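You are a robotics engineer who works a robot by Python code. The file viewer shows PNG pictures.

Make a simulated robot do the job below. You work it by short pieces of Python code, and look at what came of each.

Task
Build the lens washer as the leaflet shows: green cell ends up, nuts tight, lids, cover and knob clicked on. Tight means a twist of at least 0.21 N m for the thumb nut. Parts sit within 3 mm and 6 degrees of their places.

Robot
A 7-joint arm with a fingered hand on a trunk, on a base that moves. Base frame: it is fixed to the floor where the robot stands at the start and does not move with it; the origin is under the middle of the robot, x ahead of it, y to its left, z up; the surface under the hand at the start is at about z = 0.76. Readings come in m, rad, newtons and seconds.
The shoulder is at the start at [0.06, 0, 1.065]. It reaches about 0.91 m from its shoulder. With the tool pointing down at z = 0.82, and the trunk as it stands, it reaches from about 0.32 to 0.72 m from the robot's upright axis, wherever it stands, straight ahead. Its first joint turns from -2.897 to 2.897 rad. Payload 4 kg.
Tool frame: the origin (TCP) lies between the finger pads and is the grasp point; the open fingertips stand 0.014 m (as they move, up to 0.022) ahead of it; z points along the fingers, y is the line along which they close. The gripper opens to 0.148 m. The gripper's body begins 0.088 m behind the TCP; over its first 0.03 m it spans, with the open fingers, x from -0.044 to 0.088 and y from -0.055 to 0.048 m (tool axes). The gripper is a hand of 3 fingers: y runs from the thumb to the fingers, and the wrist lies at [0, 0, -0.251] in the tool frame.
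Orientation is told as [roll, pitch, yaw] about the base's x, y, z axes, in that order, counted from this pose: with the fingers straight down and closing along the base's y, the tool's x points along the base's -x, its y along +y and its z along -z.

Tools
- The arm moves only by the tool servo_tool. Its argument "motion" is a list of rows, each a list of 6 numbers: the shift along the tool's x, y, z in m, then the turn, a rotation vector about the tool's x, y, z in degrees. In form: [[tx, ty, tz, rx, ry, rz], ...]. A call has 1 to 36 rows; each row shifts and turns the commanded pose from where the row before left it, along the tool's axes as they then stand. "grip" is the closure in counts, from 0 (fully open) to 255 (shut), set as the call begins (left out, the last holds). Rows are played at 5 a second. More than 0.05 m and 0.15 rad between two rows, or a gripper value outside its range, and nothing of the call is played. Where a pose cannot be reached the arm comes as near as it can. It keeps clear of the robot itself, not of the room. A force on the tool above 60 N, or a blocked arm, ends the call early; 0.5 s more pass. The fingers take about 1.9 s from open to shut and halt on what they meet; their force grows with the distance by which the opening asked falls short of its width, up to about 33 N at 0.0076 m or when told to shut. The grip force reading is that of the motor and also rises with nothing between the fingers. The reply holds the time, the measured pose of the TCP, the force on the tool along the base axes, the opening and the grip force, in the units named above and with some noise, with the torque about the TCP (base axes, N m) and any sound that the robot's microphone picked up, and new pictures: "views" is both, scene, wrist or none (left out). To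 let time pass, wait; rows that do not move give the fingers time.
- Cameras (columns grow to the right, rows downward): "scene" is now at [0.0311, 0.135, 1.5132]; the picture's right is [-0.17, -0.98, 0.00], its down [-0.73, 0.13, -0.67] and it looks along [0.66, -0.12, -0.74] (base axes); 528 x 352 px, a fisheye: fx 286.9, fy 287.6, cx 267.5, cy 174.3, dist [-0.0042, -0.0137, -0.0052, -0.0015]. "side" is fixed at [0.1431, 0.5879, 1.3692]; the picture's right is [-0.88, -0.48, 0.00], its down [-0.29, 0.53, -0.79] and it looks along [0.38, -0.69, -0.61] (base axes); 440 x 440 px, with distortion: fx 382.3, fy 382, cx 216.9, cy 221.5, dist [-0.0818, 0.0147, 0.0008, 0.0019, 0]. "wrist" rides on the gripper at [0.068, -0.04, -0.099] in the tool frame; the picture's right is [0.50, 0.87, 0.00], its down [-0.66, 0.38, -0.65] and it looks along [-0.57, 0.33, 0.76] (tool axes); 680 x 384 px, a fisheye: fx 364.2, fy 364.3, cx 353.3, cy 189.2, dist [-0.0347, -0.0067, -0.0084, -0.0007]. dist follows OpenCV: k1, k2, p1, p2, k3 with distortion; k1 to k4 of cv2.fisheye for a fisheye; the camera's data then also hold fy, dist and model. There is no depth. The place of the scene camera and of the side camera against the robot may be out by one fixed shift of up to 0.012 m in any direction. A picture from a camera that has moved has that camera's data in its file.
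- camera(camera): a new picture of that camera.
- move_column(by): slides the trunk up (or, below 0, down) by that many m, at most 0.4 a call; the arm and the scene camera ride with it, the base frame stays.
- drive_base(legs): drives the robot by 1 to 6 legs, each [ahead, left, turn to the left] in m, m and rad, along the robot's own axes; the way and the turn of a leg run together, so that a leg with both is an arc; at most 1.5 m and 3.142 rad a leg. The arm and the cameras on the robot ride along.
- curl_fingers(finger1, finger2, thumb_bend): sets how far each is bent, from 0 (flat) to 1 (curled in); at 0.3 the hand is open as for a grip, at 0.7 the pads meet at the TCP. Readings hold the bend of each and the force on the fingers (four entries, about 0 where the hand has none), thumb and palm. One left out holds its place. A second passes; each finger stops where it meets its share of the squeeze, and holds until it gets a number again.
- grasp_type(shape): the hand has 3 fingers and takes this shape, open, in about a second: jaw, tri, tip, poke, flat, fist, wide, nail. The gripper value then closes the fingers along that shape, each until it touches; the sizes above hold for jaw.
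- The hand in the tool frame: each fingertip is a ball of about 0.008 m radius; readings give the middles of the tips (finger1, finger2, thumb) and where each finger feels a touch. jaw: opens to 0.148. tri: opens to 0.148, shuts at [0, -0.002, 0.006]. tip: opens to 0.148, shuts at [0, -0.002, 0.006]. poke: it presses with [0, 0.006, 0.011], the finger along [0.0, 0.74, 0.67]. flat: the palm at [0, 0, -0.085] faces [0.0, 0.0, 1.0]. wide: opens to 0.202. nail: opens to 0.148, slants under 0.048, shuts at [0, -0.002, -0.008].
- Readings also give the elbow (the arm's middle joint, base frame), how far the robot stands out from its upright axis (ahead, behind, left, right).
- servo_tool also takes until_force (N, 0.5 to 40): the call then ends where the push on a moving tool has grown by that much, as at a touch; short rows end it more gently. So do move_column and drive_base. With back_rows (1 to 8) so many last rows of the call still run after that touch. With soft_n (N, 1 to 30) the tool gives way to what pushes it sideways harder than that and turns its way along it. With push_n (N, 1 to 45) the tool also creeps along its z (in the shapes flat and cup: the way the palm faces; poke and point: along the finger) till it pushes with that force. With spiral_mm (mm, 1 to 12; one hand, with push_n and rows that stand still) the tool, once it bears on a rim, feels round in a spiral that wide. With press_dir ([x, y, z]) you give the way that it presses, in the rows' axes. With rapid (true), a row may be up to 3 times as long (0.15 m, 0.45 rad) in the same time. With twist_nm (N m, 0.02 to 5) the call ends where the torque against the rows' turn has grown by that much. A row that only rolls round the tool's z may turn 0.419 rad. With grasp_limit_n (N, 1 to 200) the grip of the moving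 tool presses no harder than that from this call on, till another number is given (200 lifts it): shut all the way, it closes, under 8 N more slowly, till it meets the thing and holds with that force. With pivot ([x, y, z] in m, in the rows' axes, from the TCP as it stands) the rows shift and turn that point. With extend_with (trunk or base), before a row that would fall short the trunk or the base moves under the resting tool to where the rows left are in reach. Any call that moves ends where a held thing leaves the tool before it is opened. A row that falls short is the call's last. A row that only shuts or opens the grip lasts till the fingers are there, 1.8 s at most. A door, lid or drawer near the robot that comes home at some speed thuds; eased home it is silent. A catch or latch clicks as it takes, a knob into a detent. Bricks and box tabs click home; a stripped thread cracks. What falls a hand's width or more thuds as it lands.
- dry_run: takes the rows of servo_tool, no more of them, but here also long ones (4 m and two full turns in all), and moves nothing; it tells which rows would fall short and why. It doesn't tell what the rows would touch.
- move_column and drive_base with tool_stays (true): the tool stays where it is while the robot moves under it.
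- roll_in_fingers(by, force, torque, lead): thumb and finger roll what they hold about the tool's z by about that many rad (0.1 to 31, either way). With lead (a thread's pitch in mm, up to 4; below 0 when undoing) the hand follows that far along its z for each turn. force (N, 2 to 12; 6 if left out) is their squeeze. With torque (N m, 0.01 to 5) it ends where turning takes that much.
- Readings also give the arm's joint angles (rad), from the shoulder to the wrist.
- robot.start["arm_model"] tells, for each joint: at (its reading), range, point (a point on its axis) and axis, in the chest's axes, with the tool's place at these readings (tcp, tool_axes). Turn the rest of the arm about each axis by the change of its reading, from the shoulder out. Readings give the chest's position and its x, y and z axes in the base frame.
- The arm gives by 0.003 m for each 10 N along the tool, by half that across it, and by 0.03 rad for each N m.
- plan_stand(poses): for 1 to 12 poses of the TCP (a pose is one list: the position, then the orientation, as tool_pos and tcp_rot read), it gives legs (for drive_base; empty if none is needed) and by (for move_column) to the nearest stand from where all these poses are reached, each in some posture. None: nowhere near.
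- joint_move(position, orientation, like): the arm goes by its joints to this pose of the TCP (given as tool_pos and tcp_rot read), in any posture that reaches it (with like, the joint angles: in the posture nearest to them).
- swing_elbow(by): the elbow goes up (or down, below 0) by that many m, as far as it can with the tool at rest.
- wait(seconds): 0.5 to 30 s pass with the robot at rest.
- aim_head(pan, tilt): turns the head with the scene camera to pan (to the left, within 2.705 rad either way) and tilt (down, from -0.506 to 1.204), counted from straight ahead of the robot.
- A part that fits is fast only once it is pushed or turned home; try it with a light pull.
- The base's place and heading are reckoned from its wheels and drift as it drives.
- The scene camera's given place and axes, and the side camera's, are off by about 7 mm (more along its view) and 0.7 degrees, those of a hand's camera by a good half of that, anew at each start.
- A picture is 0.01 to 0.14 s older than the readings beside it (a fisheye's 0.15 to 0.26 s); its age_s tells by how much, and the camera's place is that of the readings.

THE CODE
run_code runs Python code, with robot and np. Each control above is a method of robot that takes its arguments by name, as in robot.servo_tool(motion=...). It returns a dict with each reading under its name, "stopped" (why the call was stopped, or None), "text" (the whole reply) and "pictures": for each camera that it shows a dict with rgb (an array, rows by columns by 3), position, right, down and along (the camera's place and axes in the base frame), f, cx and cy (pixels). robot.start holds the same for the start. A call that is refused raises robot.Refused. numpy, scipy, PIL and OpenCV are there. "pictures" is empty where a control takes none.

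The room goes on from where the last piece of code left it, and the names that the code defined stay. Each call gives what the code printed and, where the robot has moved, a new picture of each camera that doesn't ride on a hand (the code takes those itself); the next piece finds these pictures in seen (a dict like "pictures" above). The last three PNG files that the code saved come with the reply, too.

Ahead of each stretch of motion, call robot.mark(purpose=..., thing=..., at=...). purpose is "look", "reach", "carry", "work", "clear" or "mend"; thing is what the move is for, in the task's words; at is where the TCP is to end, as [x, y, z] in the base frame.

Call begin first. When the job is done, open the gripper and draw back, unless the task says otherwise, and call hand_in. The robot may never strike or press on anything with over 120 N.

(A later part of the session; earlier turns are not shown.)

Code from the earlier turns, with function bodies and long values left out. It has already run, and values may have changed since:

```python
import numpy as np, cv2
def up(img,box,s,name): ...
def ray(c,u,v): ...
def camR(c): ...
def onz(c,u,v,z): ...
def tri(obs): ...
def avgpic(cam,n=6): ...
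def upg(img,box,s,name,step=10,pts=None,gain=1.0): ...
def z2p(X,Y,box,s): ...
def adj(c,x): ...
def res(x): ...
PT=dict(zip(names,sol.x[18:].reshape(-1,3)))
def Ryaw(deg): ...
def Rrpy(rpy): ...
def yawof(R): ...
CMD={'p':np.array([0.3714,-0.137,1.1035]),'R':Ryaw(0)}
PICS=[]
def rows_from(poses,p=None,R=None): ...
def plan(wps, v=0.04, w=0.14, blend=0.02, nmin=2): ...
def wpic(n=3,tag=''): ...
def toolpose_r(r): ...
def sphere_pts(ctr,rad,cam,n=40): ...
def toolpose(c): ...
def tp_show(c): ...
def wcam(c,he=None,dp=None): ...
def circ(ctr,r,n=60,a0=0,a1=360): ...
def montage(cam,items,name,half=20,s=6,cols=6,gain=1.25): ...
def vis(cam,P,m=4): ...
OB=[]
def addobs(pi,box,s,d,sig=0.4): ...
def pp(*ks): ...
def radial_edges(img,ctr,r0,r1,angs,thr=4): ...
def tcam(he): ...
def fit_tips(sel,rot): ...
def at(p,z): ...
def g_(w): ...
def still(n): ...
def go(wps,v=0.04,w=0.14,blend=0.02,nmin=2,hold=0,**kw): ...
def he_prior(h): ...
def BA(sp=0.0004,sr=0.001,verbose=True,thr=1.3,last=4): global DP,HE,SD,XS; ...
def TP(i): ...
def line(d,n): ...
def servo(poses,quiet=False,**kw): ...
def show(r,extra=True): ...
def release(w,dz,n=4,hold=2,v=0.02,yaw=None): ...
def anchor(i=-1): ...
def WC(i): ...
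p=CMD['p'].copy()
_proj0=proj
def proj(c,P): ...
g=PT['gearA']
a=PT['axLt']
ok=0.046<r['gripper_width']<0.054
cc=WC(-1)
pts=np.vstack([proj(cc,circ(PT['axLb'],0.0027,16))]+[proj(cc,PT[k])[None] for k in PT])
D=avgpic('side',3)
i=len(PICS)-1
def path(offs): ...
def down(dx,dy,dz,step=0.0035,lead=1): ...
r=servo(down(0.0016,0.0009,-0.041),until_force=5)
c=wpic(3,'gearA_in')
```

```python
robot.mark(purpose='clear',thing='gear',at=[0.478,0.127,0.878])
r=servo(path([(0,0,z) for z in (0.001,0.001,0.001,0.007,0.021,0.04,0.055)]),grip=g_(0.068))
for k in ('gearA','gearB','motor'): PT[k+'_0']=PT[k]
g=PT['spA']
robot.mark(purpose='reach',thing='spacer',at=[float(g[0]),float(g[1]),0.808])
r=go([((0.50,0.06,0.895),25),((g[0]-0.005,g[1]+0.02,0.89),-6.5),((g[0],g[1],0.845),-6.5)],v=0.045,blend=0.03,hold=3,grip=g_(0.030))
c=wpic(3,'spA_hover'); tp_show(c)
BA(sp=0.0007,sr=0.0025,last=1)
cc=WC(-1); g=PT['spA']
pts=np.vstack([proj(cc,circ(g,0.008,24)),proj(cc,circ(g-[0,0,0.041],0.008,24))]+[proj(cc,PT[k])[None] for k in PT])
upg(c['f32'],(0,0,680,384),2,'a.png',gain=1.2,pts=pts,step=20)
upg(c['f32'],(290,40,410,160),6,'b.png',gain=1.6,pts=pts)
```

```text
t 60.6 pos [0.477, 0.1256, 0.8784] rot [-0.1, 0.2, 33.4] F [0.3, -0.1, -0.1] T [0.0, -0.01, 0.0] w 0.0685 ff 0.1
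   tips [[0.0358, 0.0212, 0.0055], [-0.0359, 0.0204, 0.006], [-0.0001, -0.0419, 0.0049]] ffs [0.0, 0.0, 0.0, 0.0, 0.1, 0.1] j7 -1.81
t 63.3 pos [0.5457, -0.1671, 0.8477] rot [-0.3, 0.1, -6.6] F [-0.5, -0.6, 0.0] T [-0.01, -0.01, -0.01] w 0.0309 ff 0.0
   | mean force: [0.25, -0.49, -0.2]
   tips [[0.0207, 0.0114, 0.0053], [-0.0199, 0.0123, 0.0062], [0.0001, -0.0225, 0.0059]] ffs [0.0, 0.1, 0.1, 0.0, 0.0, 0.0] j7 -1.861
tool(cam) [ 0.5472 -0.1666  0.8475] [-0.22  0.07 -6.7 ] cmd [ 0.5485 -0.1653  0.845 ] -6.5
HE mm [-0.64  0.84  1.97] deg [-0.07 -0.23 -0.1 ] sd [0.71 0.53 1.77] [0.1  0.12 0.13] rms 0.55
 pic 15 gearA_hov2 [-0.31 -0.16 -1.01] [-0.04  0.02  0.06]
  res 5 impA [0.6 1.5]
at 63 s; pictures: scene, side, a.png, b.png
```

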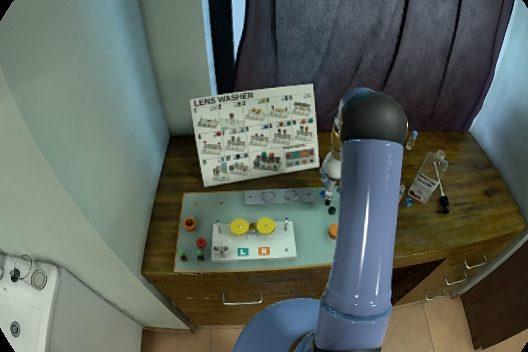

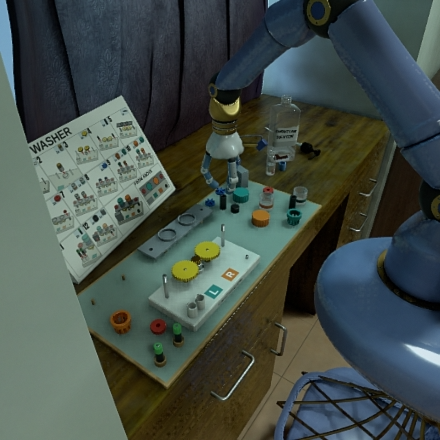

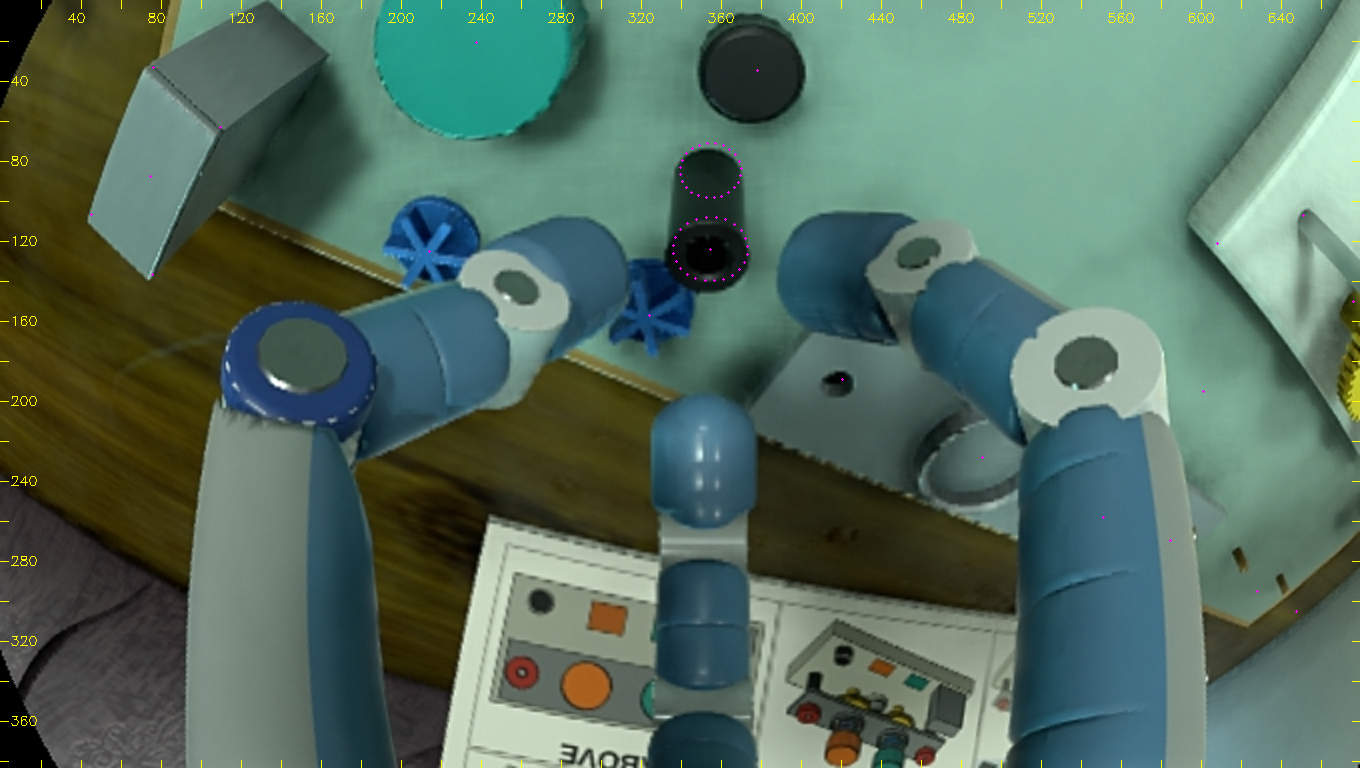

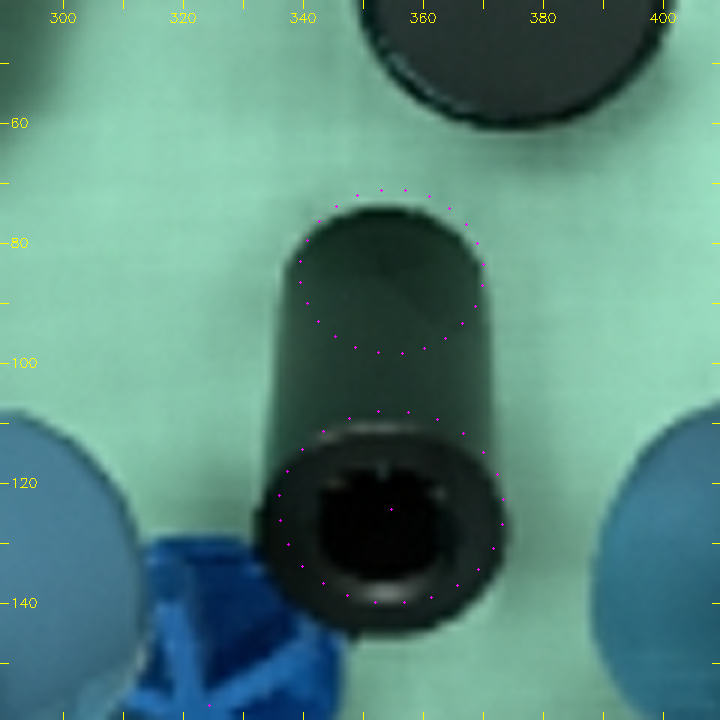

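```python
i=len(PICS)-1
addobs(i,(290,40),6,{'spA':(383,530)},0.4)
addobs(i,(0,0),2,{'deckhR':(838,383),'impA':(645,319),'impB':(425,254),'knob':(752,73),'cov1':(149,69),'cov2':(220,130),'cov3':(150,279),'cov4':(89,218),'cBR':(1207,243),'postRb':(1310,222)},0.6)
OB[:]=[o for o in OB if not(o[0]==i and o[1]=='cBR')]
BA(sp=0.0007,sr=0.0025,last=1); pp('spA','knob','impA','impB','postRt','postLt','L','cov1','cov2','cov3','cov4','deckhR','deckhL')
cc=WC(-1); g=PT['spA']
for z in (0.768,0.770,0.772,0.774):
    print(z,proj(cc,circ(at(g,z),0.009,360))[:,1].min())
print('obs',z2p(383,207,(290,40),6))
pts=np.vstack([proj(cc,circ(g,0.009,24)),proj(cc,circ(g,0.0045,24)),proj(cc,circ(at(g,0.771),0.009,24))])
upg(cc['f32'],(290,40,410,160),6,'b.png',gain=1.6,pts=pts)
```

```text
HE mm [-0.75  0.94  2.18] deg [-0.01 -0.26 -0.17] sd [0.71 0.53 1.77] [0.1  0.12 0.12] rms 0.59
 pic 17 spA_hover [-0.38  0.21 -1.12] [-0.18 -0.04  0.08]
  res 5 impA [0.9 1.4]
  res 17 postRb [-1.5 -0.2]
spA [ 0.5492 -0.1651  0.8106] [0.9 0.7 1.9]
knob [ 0.515  -0.1694  0.7854] [1.  0.8 2. ]
impA [ 0.5911 -0.1659  0.7812] [1.  0.8 2. ]
impB [ 0.5942 -0.23    0.7812] [1.1 0.9 2. ]
postRt [ 0.4627 -0.0049  0.8551] [0.7 0.6 1.8]
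postLt [0.484  0.1869 0.8551] [0.7 0.7 1.8]
L [0.4114 0.128  0.7933] [0.7 0.7 1.9]
cov1 [ 0.5379 -0.2942  0.8267] [1.3 1.4 2.3]
cov2 [ 0.5486 -0.2731  0.8251] [1.2 1.1 2.1]
cov3 [ 0.5937 -0.2943  0.8265] [1.4 1.2 2.1]
cov4 [ 0.5821 -0.3171  0.8264] [1.9 2.2 2.7]
deckhR [ 0.5844 -0.1093  0.7892] [0.9 0.7 2. ]
deckhL [0.6041 0.0822 0.7892] [0.9 0.8 2. ]
0.768 70.50537555274974
0.77 71.94969864355123
0.772 73.42325438808547
0.774 74.92688137557947
obs (353.4166666666667, 74.08333333333334)
at 63 s; pictures: b.png
```

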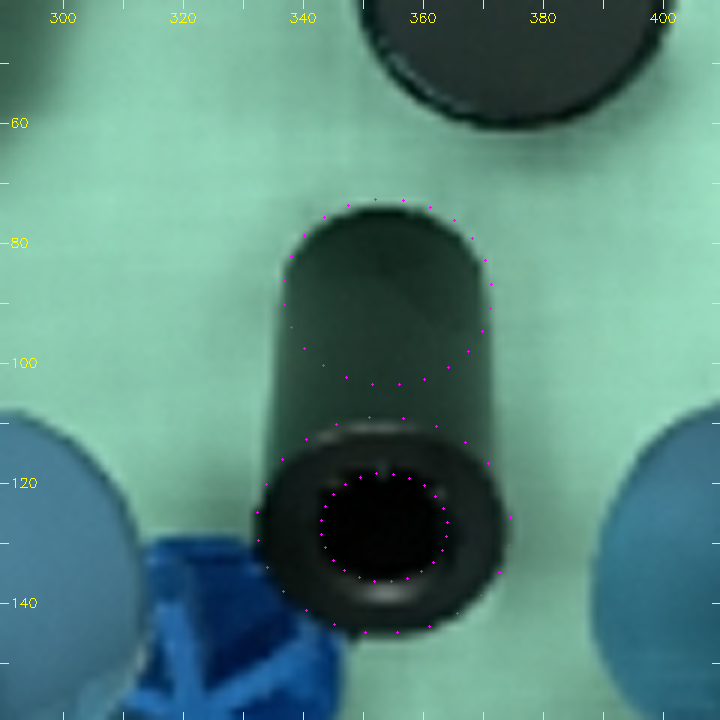

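```python
anchor(); g=PT['spA']; a=PT['postRt']
r=go([((g[0],g[1],0.825),-6.5),((g[0],g[1],g[2]-0.004),-6.5)],v=0.012,blend=0.01,hold=1)
r=servo(still(3),grip=g_(0.004),grasp_limit_n=14)
ok=0.012<r['gripper_width']<0.022
if ok:
    robot.mark(purpose='carry',thing='spacer',at=[float(a[0]),float(a[1]),0.829])
    r=go([((g[0],g[1],0.905),-6.5),((a[0],a[1],0.912),-6.5),((a[0],a[1],0.896),-6.5)],v=0.03,blend=0.04,hold=3)
c=wpic(4,'spA_hov2'); tp_show(c)
cc=WC(-1); p,R=TP(-1)
pts=np.vstack([proj(cc,circ(a,0.004,16)),proj(cc,circ(PT['postRb'],0.004,16)),proj(cc,circ(p+R@[0,0,-0.0045],0.009,24)),proj(cc,circ(p+R@[0,0,0.034],0.009,24))]+[proj(cc,PT[k])[None] for k in PT])
upg(c['f32'],(0,0,680,384),2,'a.png',gain=1.2,pts=pts,step=20)
upg(c['f32'],(280,50,430,220),6,'b.png',gain=1.3,pts=pts)
D=avgpic('side',3); upg(D['f32'],(180,175,260,255),10,'c.png',gain=1.3)
```

```text
t 64.7 pos [0.5496, -0.1649, 0.8068] rot [-0.3, 0.1, -6.6] F [-0.5, -0.7, -0.1] T [-0.03, 0.01, -0.01] w 0.0312 ff 0.1
   tips [[0.0207, 0.0114, 0.0053], [-0.0199, 0.0123, 0.0062], [0.0001, -0.0225, 0.0059]] ffs [0.1, 0.1, 0.0, 0.1, 0.1, 0.0] j7 -1.857
t 66.3 pos [0.5496, -0.1648, 0.807] rot [-0.3, 0.1, -6.6] F [-0.1, -0.6, 0.2] T [-0.02, -0.02, 0.05] w 0.0141 ff 14.0
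   | mean force: [-0.21, 0.15, 0.03]
   | touch: [[0.0061, 0.0035, 0.0055], [-0.0084, 0.0038, 0.0055], [-0.0002, -0.0102, 0.005]]
   tips [[0.0111, 0.0061, 0.0062], [-0.0128, 0.0061, 0.0053], [0.0001, -0.0149, 0.0054]] ffs [12.5, 12.7, 0.0, 0.0, 12.5, 0.1] j7 -1.857
t 69.4 pos [0.4634, -0.0053, 0.8953] rot [-0.3, 0.1, -6.6] F [1.0, 0.2, -0.3] T [-0.04, -0.03, -0.02] w 0.0151 ff 13.4
   | mean force: [0.14, -0.03, -0.23]
   | touch: [[0.0056, 0.0044, 0.0058], [-0.0082, 0.004, 0.0055], [-0.0005, -0.0096, 0.0061]]
   tips [[0.0111, 0.0061, 0.0062], [-0.0128, 0.0061, 0.0053], [0.0001, -0.0149, 0.0054]] ffs [12.8, 12.9, 0.0, 0.0, 13.1, 0.1] j7 -1.506
tool(cam) [ 0.4625 -0.0044  0.8955] [-0.27  0.07 -6.67] cmd [ 0.4627 -0.0049  0.896 ] -6.5
at 69 s; pictures: scene, side, a.png, b.png, c.png
```

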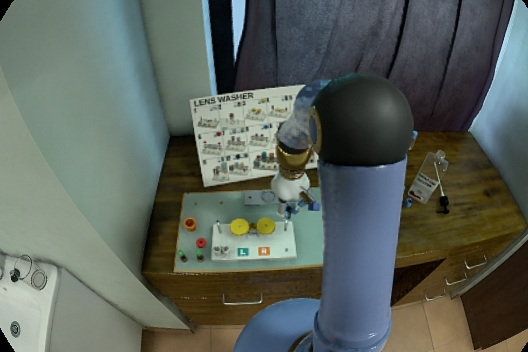

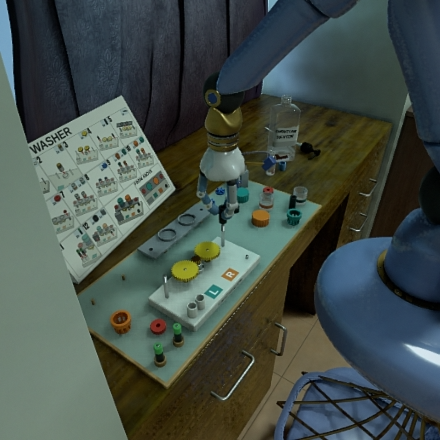

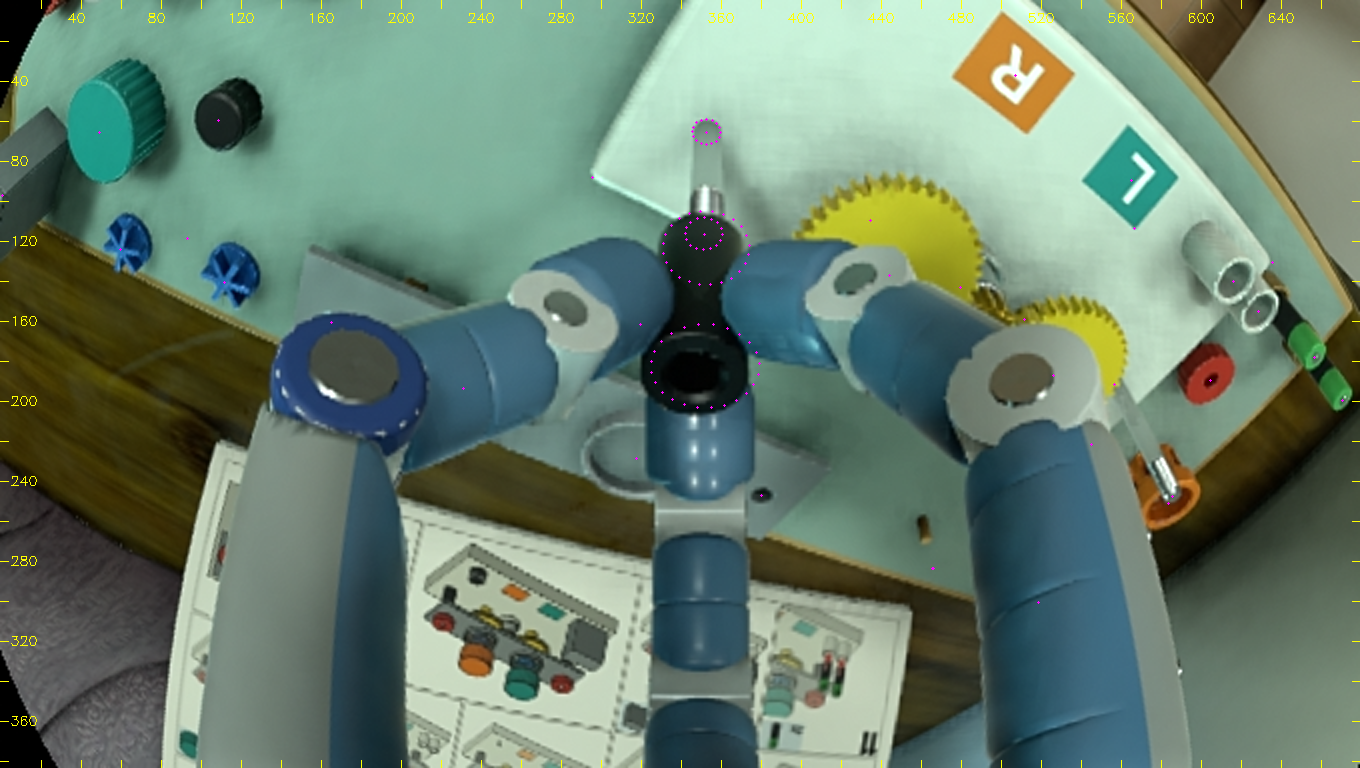

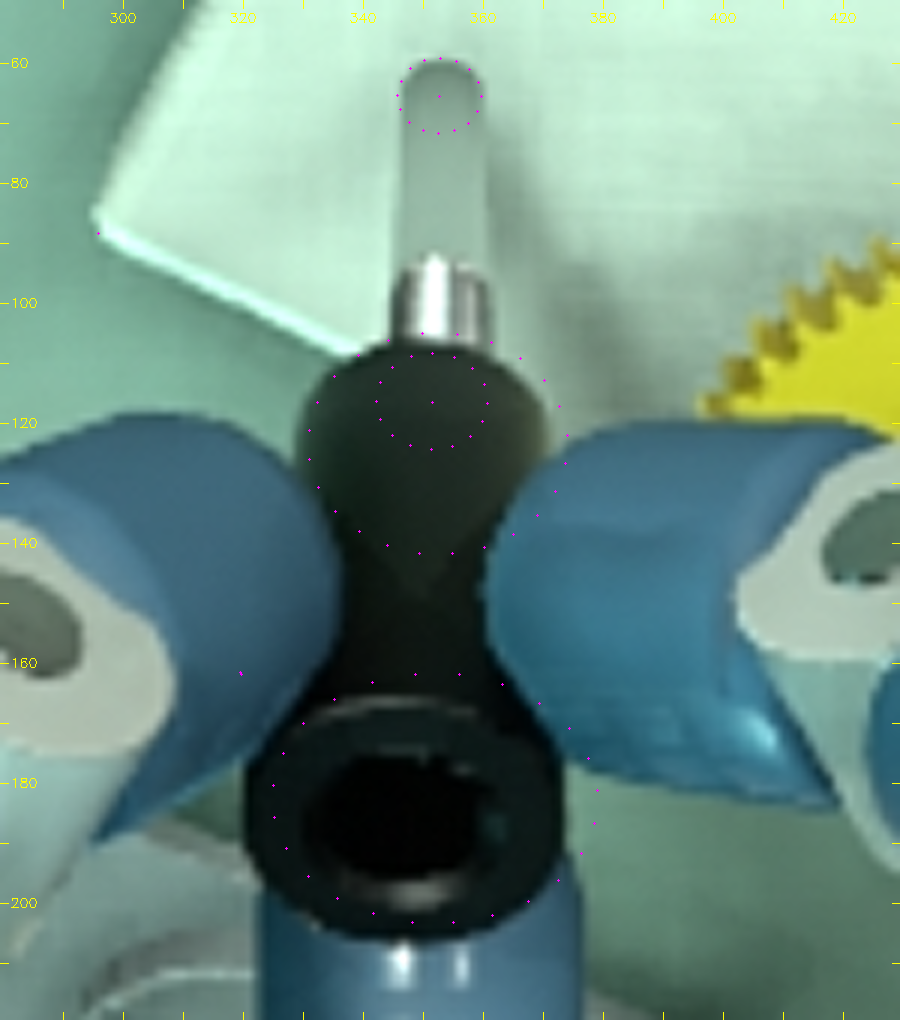

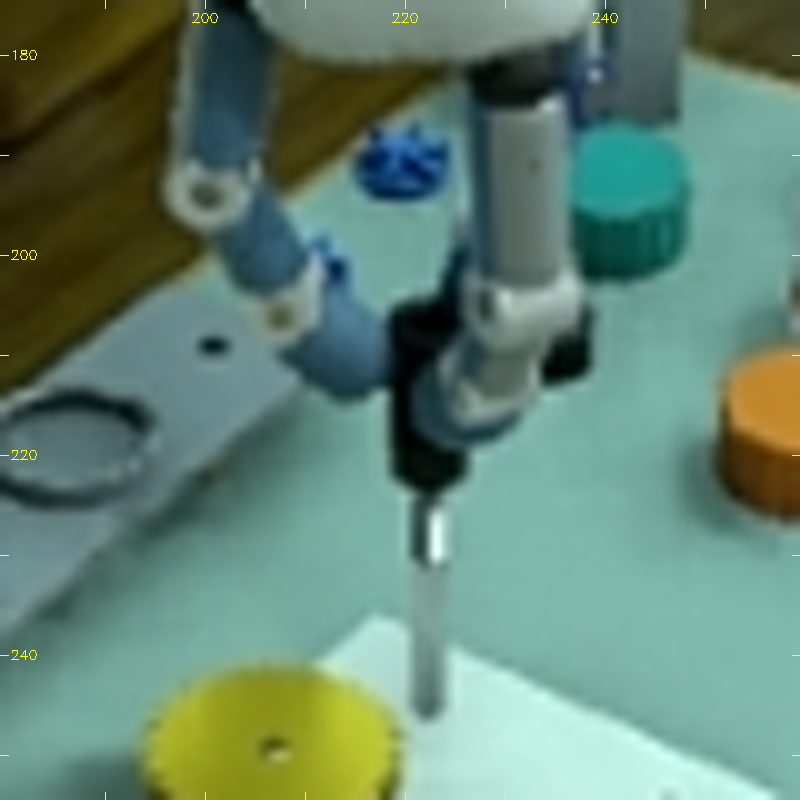

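```python
def imdir(right,away):
    y=np.radians(yawof(CMD['R']))
    return right*np.array([np.cos(y+np.radians(120)),np.sin(y+np.radians(120))])+away*np.array([np.cos(y+np.radians(30)),np.sin(y+np.radians(30))])
d=imdir(0.0015,0.0)
r=servo(down(d[0],d[1],-0.071,step=0.0045),until_force=5)
c=wpic(3,'spA_in'); tp_show(c)
upg(c['f32'],(200,0,600,300),3,'b.png',gain=1.2)
```

```text
t 73.7 pos [0.4633, -0.0037, 0.8268] rot [-0.3, 0.1, -6.6] F [-0.3, -0.8, 2.1] T [0.02, 0.01, -0.02] w 0.016 ff 13.9
   | touch: [[0.0071, 0.0027, 0.0059], [-0.0074, 0.0035, 0.0054], [0.0001, -0.0093, 0.0056]]
   | stopped in row 17: the force on the tool changed by as much as was asked; the commanded pose now lies on the row's line, as far along as the tool got
   tips [[0.0111, 0.0061, 0.0062], [-0.0117, 0.0056, 0.0055], [0.0001, -0.0149, 0.0054]] ffs [12.8, 13.2, 0.1, 0.0, 13.6, 0.0] j7 -1.513
tool(cam) [ 0.4617 -0.0025  0.8278] [-0.24  0.11 -6.61] cmd [ 0.4621 -0.0036  0.8268] -6.5
at 74 s; pictures: scene, side, b.png
```

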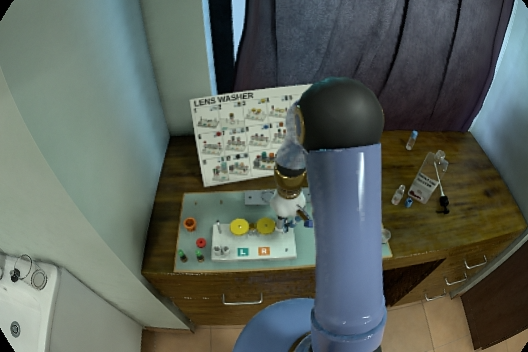

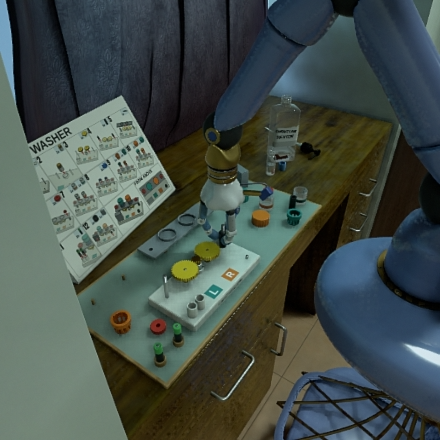

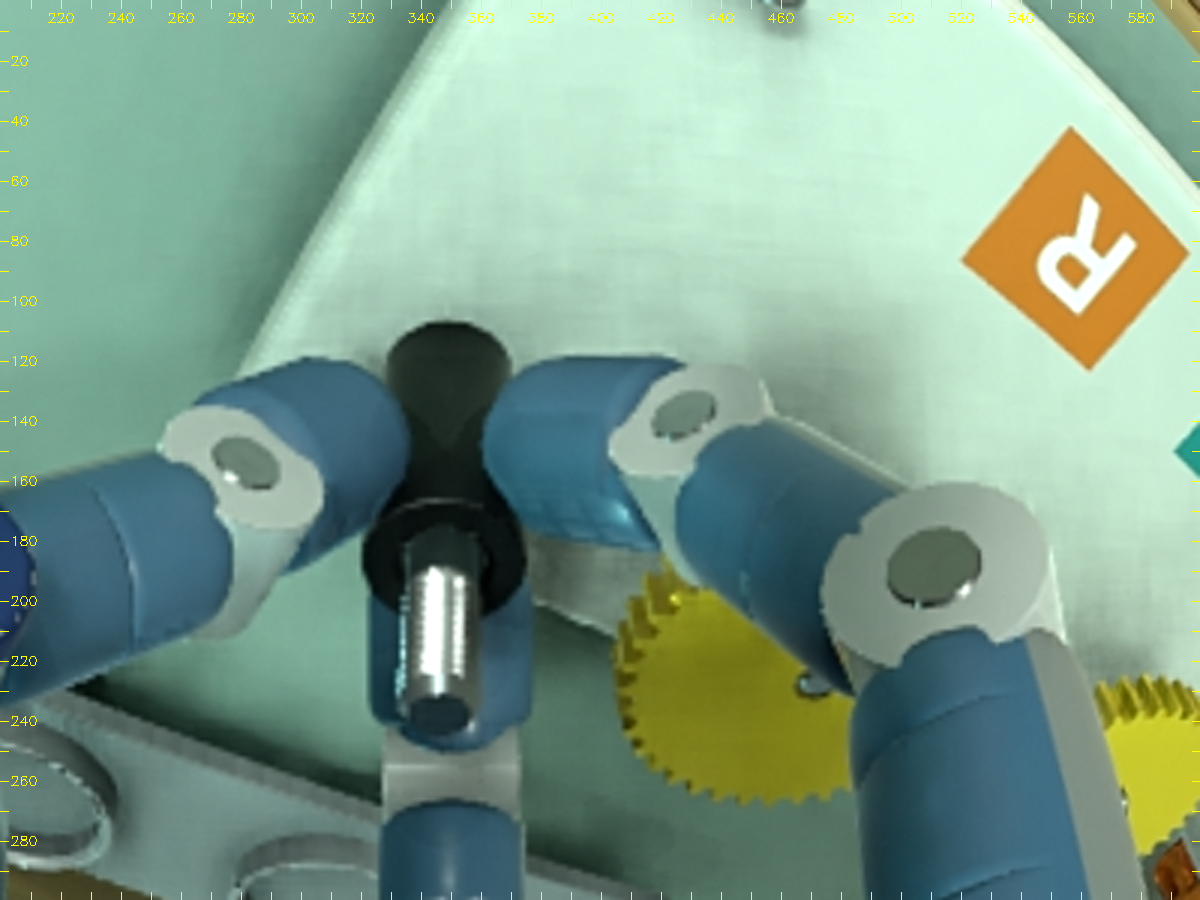

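```python
robot.mark(purpose='clear',thing='spacer',at=[0.462,-0.004,0.885])
r=servo(path([(0,0,z) for z in (0,0,0,0.006,0.02,0.04,0.058)]),grip=g_(0.030))
g=PT['spB']; print(g)
robot.mark(purpose='reach',thing='spacer',at=[float(g[0]),float(g[1]),0.807])
r=go([((0.45,-0.04,0.895),-15),((g[0]+0.005,g[1]+0.02,0.885),-66),((g[0],g[1],0.848),-70)],v=0.045,blend=0.03,hold=3)
c=wpic(3,'spB_hover'); tp_show(c)
cc=WC(-1)
pts=np.vstack([proj(cc,circ(g,0.009,24)),proj(cc,circ(g-[0,0,0.039],0.009,24))]+[proj(cc,PT[k])[None] for k in PT])
upg(c['f32'],(0,0,680,384),2,'a.png',gain=1.2,pts=pts,step=20)
upg(c['f32'],(290,40,410,160),6,'b.png',gain=1.6,pts=pts)
```

```text
t 76.4 pos [0.4631, -0.0033, 0.8842] rot [-0.3, 0.1, -6.6] F [-0.2, 0.0, 0.9] T [-0.01, 0.0, 0.04] w 0.0311 ff 0.0
   tips [[0.0204, 0.0106, 0.0065], [-0.0192, 0.0114, 0.0057], [0.0002, -0.0229, 0.0054]] ffs [0.0, 0.1, 0.0, 0.0, 0.0, 0.1] j7 -1.492
[ 0.38569062 -0.25387941  0.81063159]
t 79.3 pos [0.3879, -0.2547, 0.8488] rot [-0.5, -0.1, -70.2] F [-0.4, -0.6, 0.3] T [0.01, 0.03, 0.0] w 0.0311 ff 0.0
   | mean force: [0.05, 0.08, -0.02]
   tips [[0.0204, 0.0106, 0.0065], [-0.0192, 0.0114, 0.0057], [0.0002, -0.0229, 0.0054]] ffs [0.1, 0.1, 0.1, 0.0, 0.0, 0.0] j7 -1.257
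tool(cam) [ 0.3875 -0.2531  0.8487] [-4.60e-01 -2.00e-02 -7.02e+01] cmd [ 0.3857 -0.2539  0.848 ] -70.0
at 79 s; pictures: scene, side, a.png, b.png
```

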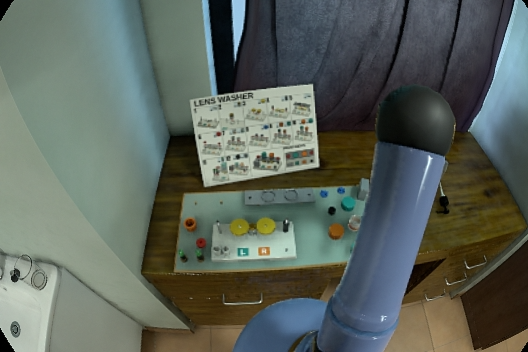

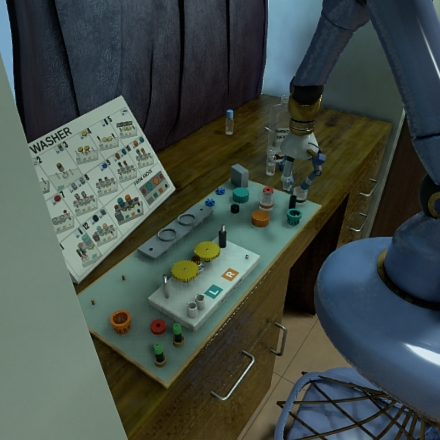

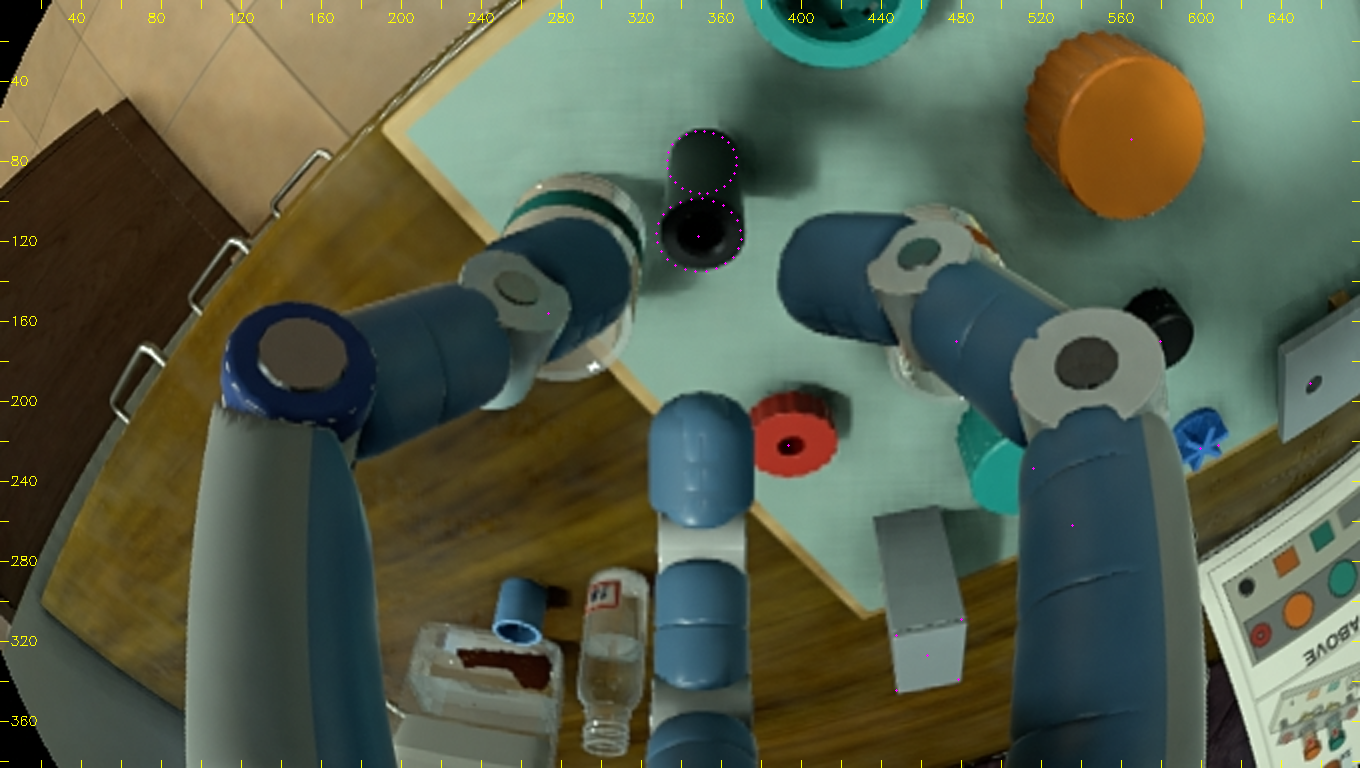

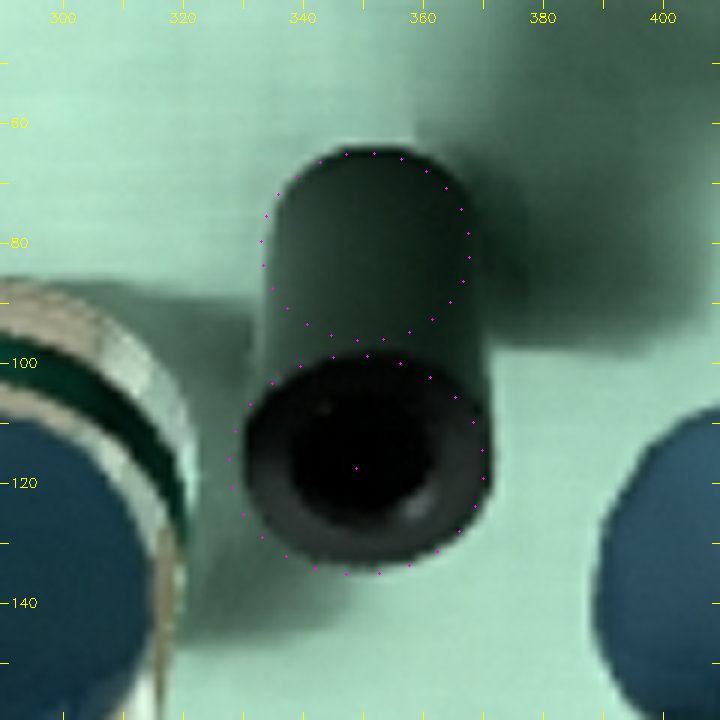

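```python
i=len(PICS)-1
addobs(i,(290,40),6,{'spB':(369,461)},0.4)
addobs(i,(0,0),2,{'nutR':(791,446),'lidO':(1130,137),'impA':(1204,447),'deckhR':(1314,385),'cov1':(893,629),'cov2':(966,622),'cov3':(961,683),'cov4':(899,692)},0.6)
BA(sp=0.0007,sr=0.0025,last=1); pp('spB','postLt','nutR','lidO','cupT','cupO')
anchor(); g=PT['spB']; a=PT['postLt']
r=go([((g[0],g[1],0.828),-70),((g[0],g[1],g[2]-0.004),-70)],v=0.012,blend=0.01,hold=1,until_force=6)
ok=not r['stopped']
if ok:
    r=servo(still(3),grip=g_(0.004),grasp_limit_n=14)
    ok=0.012<r['gripper_width']<0.022
if ok:
    robot.mark(purpose='carry',thing='spacer',at=[float(a[0]),float(a[1]),0.828])
    r=go([((g[0],g[1],0.91),-70),((a[0]-0.005,a[1]-0.01,0.918),-66.5),((a[0],a[1],0.896),-66.5)],v=0.04,blend=0.04,hold=3)
c=wpic(4,'spB_hov2'); tp_show(c)
cc=WC(-1); p,R=TP(-1)
pts=np.vstack([proj(cc,circ(a,0.004,16)),proj(cc,circ(PT['postLb'],0.004,16)),proj(cc,circ(p+R@[0,0,-0.0045],0.009,24)),proj(cc,circ(p+R@[0,0,0.034],0.009,24))]+[proj(cc,PT[k])[None] for k in PT])
upg(c['f32'],(0,0,680,384),2,'a.png',gain=1.2,pts=pts,step=20)
upg(c['f32'],(280,50,430,220),6,'b.png',gain=1.3,pts=pts)
D=avgpic('side',3); upg(D['f32'],(125,220,205,305),10,'c.png',gain=1.3)
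```

```text
HE mm [-0.9   1.17  2.47] deg [ 0.03 -0.27 -0.15] sd [0.59 0.46 1.68] [0.09 0.11 0.11] rms 0.62
 pic 20 spB_hover [ 0.12 -0.25 -0.24] [-0.01  0.15 -0.1 ]
  res 5 impA [0.9 1.4]
  res 17 postRb [-1.6 -0.2]
  res 20 cov1 [0.1 1.9]
spB [ 0.3858 -0.253   0.8106] [0.8 0.7 1.9]
postLt [0.4841 0.1869 0.8548] [0.6 0.6 1.8]
nutR [ 0.4713 -0.2899  0.7861] [1.  0.9 1.9]
lidO [ 0.4349 -0.1572  0.7937] [0.8 0.6 2. ]
cupT [ 0.3795 -0.2947  0.8085] [2.7 4.2 3.6]
cupO [ 0.4485 -0.2238  0.8085] [1.7 1.5 3.6]
t 81.8 pos [0.3834, -0.2522, 0.8066] rot [-0.5, -0.1, -70.1] F [-0.5, 0.4, 0.6] T [0.0, 0.0, 0.01] w 0.0311 ff 0.1
   tips [[0.0204, 0.0106, 0.0065], [-0.0192, 0.0114, 0.0057], [0.0002, -0.0229, 0.0054]] ffs [0.0, 0.0, 0.0, 0.0, 0.0, 0.0] j7 -1.299
t 83.6 pos [0.3834, -0.2522, 0.8066] rot [-0.5, -0.1, -70.1] F [0.3, 0.4, 0.2] T [-0.02, 0.0, -0.03] w 0.0141 ff 14.5
   | mean force: [-0.02, 0.02, 0.17]
   | touch: [[0.006, 0.0038, 0.0062], [-0.0079, 0.0044, 0.0043], [-0.0004, -0.0089, 0.0053]]
   tips [[0.011, 0.0067, 0.0062], [-0.0131, 0.0069, 0.0055], [0.0002, -0.0146, 0.0054]] ffs [12.9, 12.3, 0.1, 0.0, 12.6, 0.1] j7 -1.299
t 87.6 pos [0.4843, 0.1852, 0.8931] rot [-0.2, 0.2, -66.5] F [0.6, -0.4, 0.1] T [-0.01, 0.0, 0.01] w 0.0142 ff 14.2
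   | mean force: [0.34, 0.12, -0.29]
   | touch: [[0.0061, 0.0035, 0.0046], [-0.0081, 0.0034, 0.0052], [-0.0004, -0.0086, 0.0051]]
   tips [[0.0116, 0.0066, 0.0052], [-0.0131, 0.0069, 0.0055], [0.0002, -0.0146, 0.0054]] ffs [13.0, 13.5, 0.1, 0.1, 11.9, 0.0] j7 -0.101
tool(cam) [0.4839 0.1867 0.8925] [ -0.24   0.1  -66.57] cmd [0.4841 0.1869 0.896 ] -66.5
at 88 s; pictures: scene, side, a.png, b.png, c.png
```

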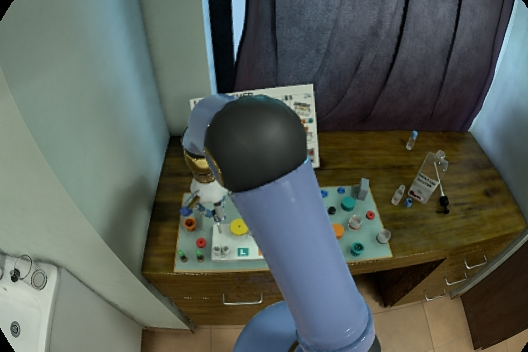

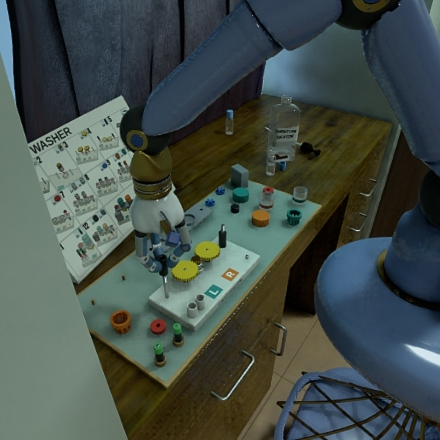

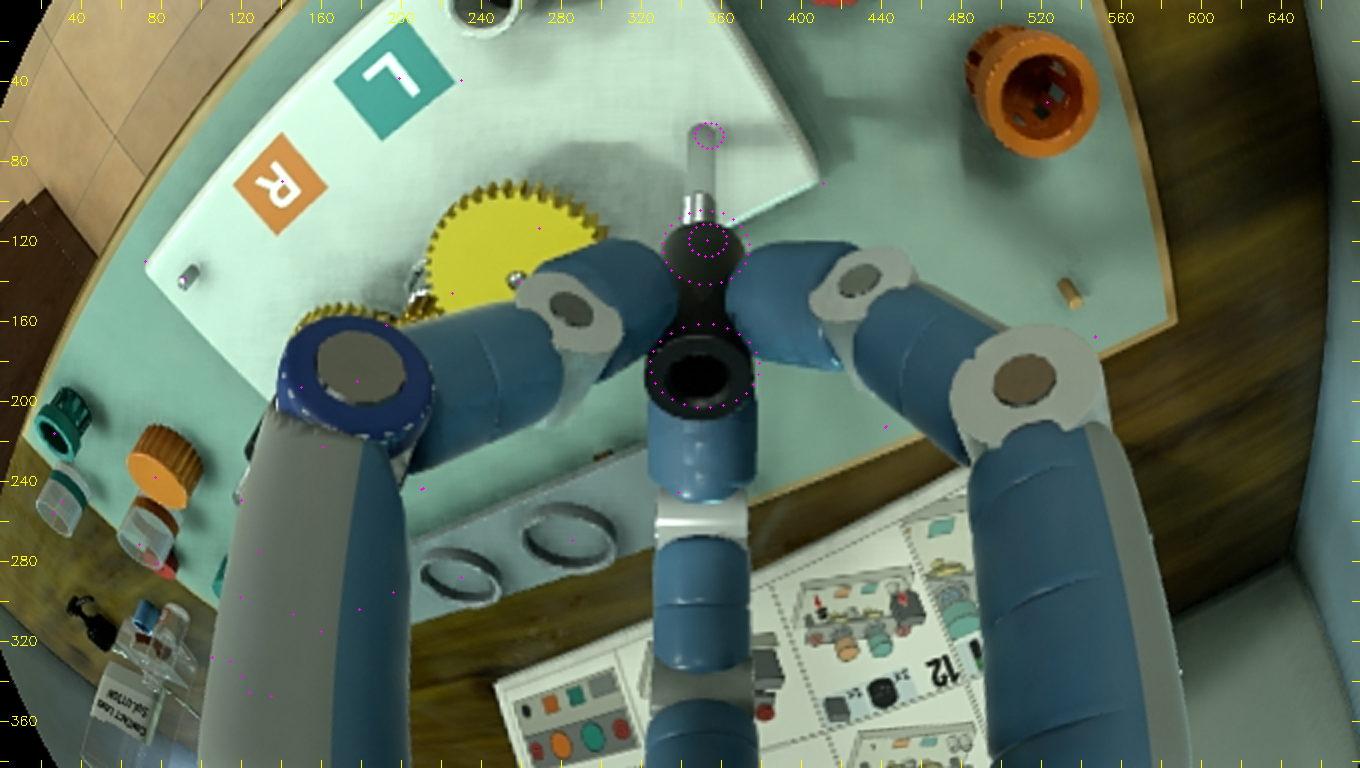

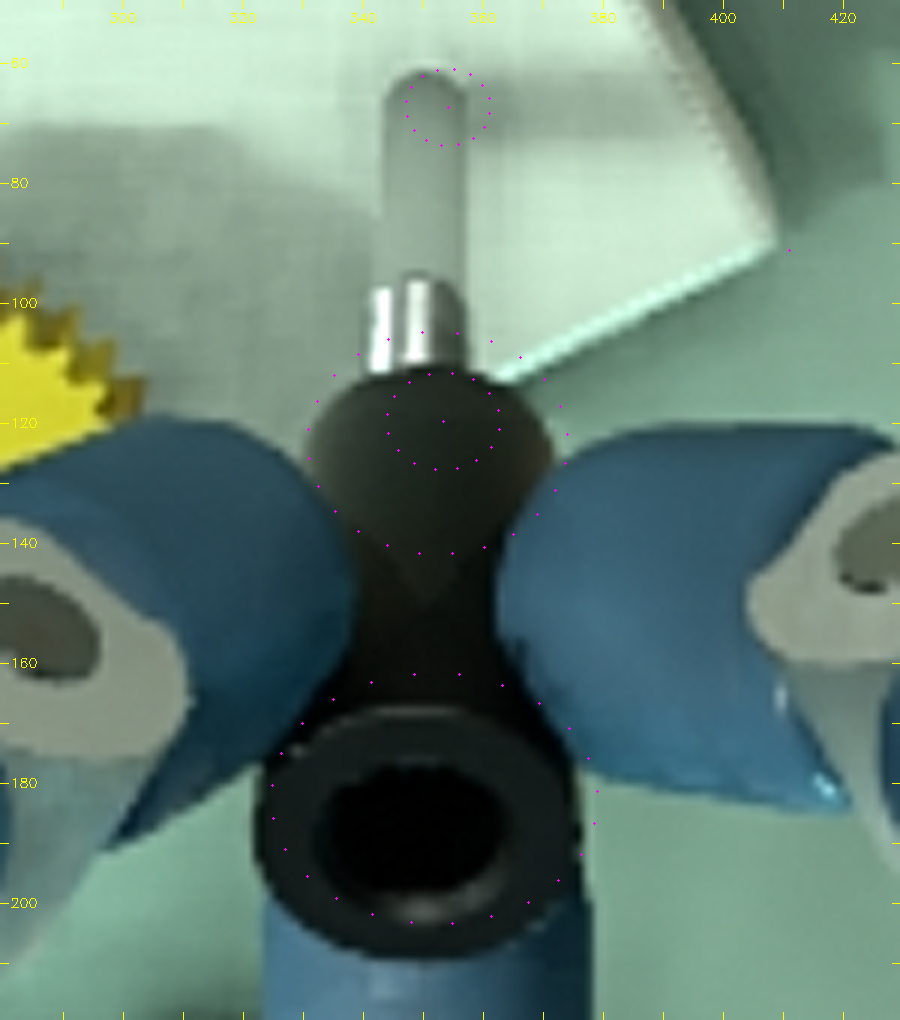

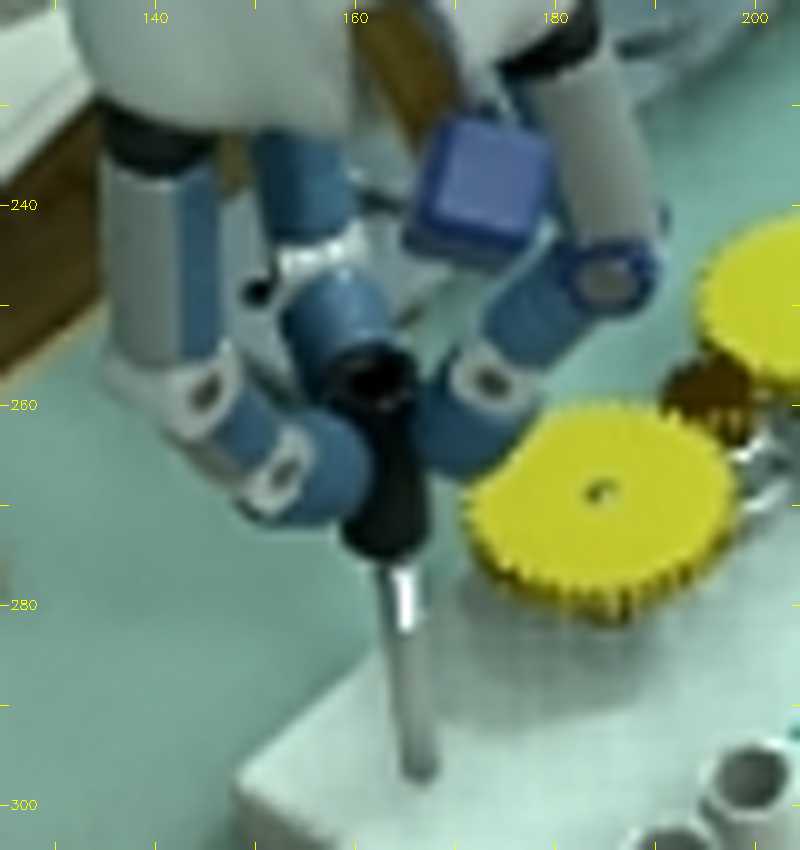

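```python
i=len(PICS)-1
addobs(i,(0,0),2,{'L':(394,80),'R':(280,184),'Lc1':(454,81),'pin':(184,283),'baskO':(1043,103),'ringL':(569,540),'ringR':(458,580),'lidO':(157,479),'baskT':(53,437)},0.6)
addobs(i,(280,50),6,{'postLb':(425,108),'cBL':(779,241)},0.5)
anchor()
def down(dx,dy,dz,step=0.0045,lead=2):
    n=int(np.ceil(abs(dz)/step)); return path([(dx,dy,0)]*lead+[(dx,dy,dz*(k+1)/n) for k in range(n)])
r=servo(down(-0.0021,0.0002,-0.068),until_force=5)
c=wpic(3,'spB_in'); tp_show(c)
upg(c['f32'],(200,0,600,300),3,'b.png',gain=1.2)
```

```text
t 91.6 pos [0.4826, 0.1853, 0.8275] rot [-0.2, 0.1, -66.6] F [2.7, -1.0, -0.5] T [-0.02, 0.01, 0.02] w 0.0141 ff 14.4
   | touch: [[0.0068, 0.0047, 0.0052], [-0.008, 0.0057, 0.0049], [0.0005, -0.0083, 0.0043]]
   tips [[0.011, 0.0069, 0.006], [-0.0123, 0.0084, 0.0052], [0.0, -0.0129, 0.0045]] ffs [13.9, 14.1, 0.0, 0.0, 11.5, 0.1] j7 -0.115
tool(cam) [0.4824 0.1874 0.8261] [ -0.27   0.07 -66.48] cmd [0.4818 0.1869 0.8245] -66.5
at 92 s; pictures: scene, side, b.png
```

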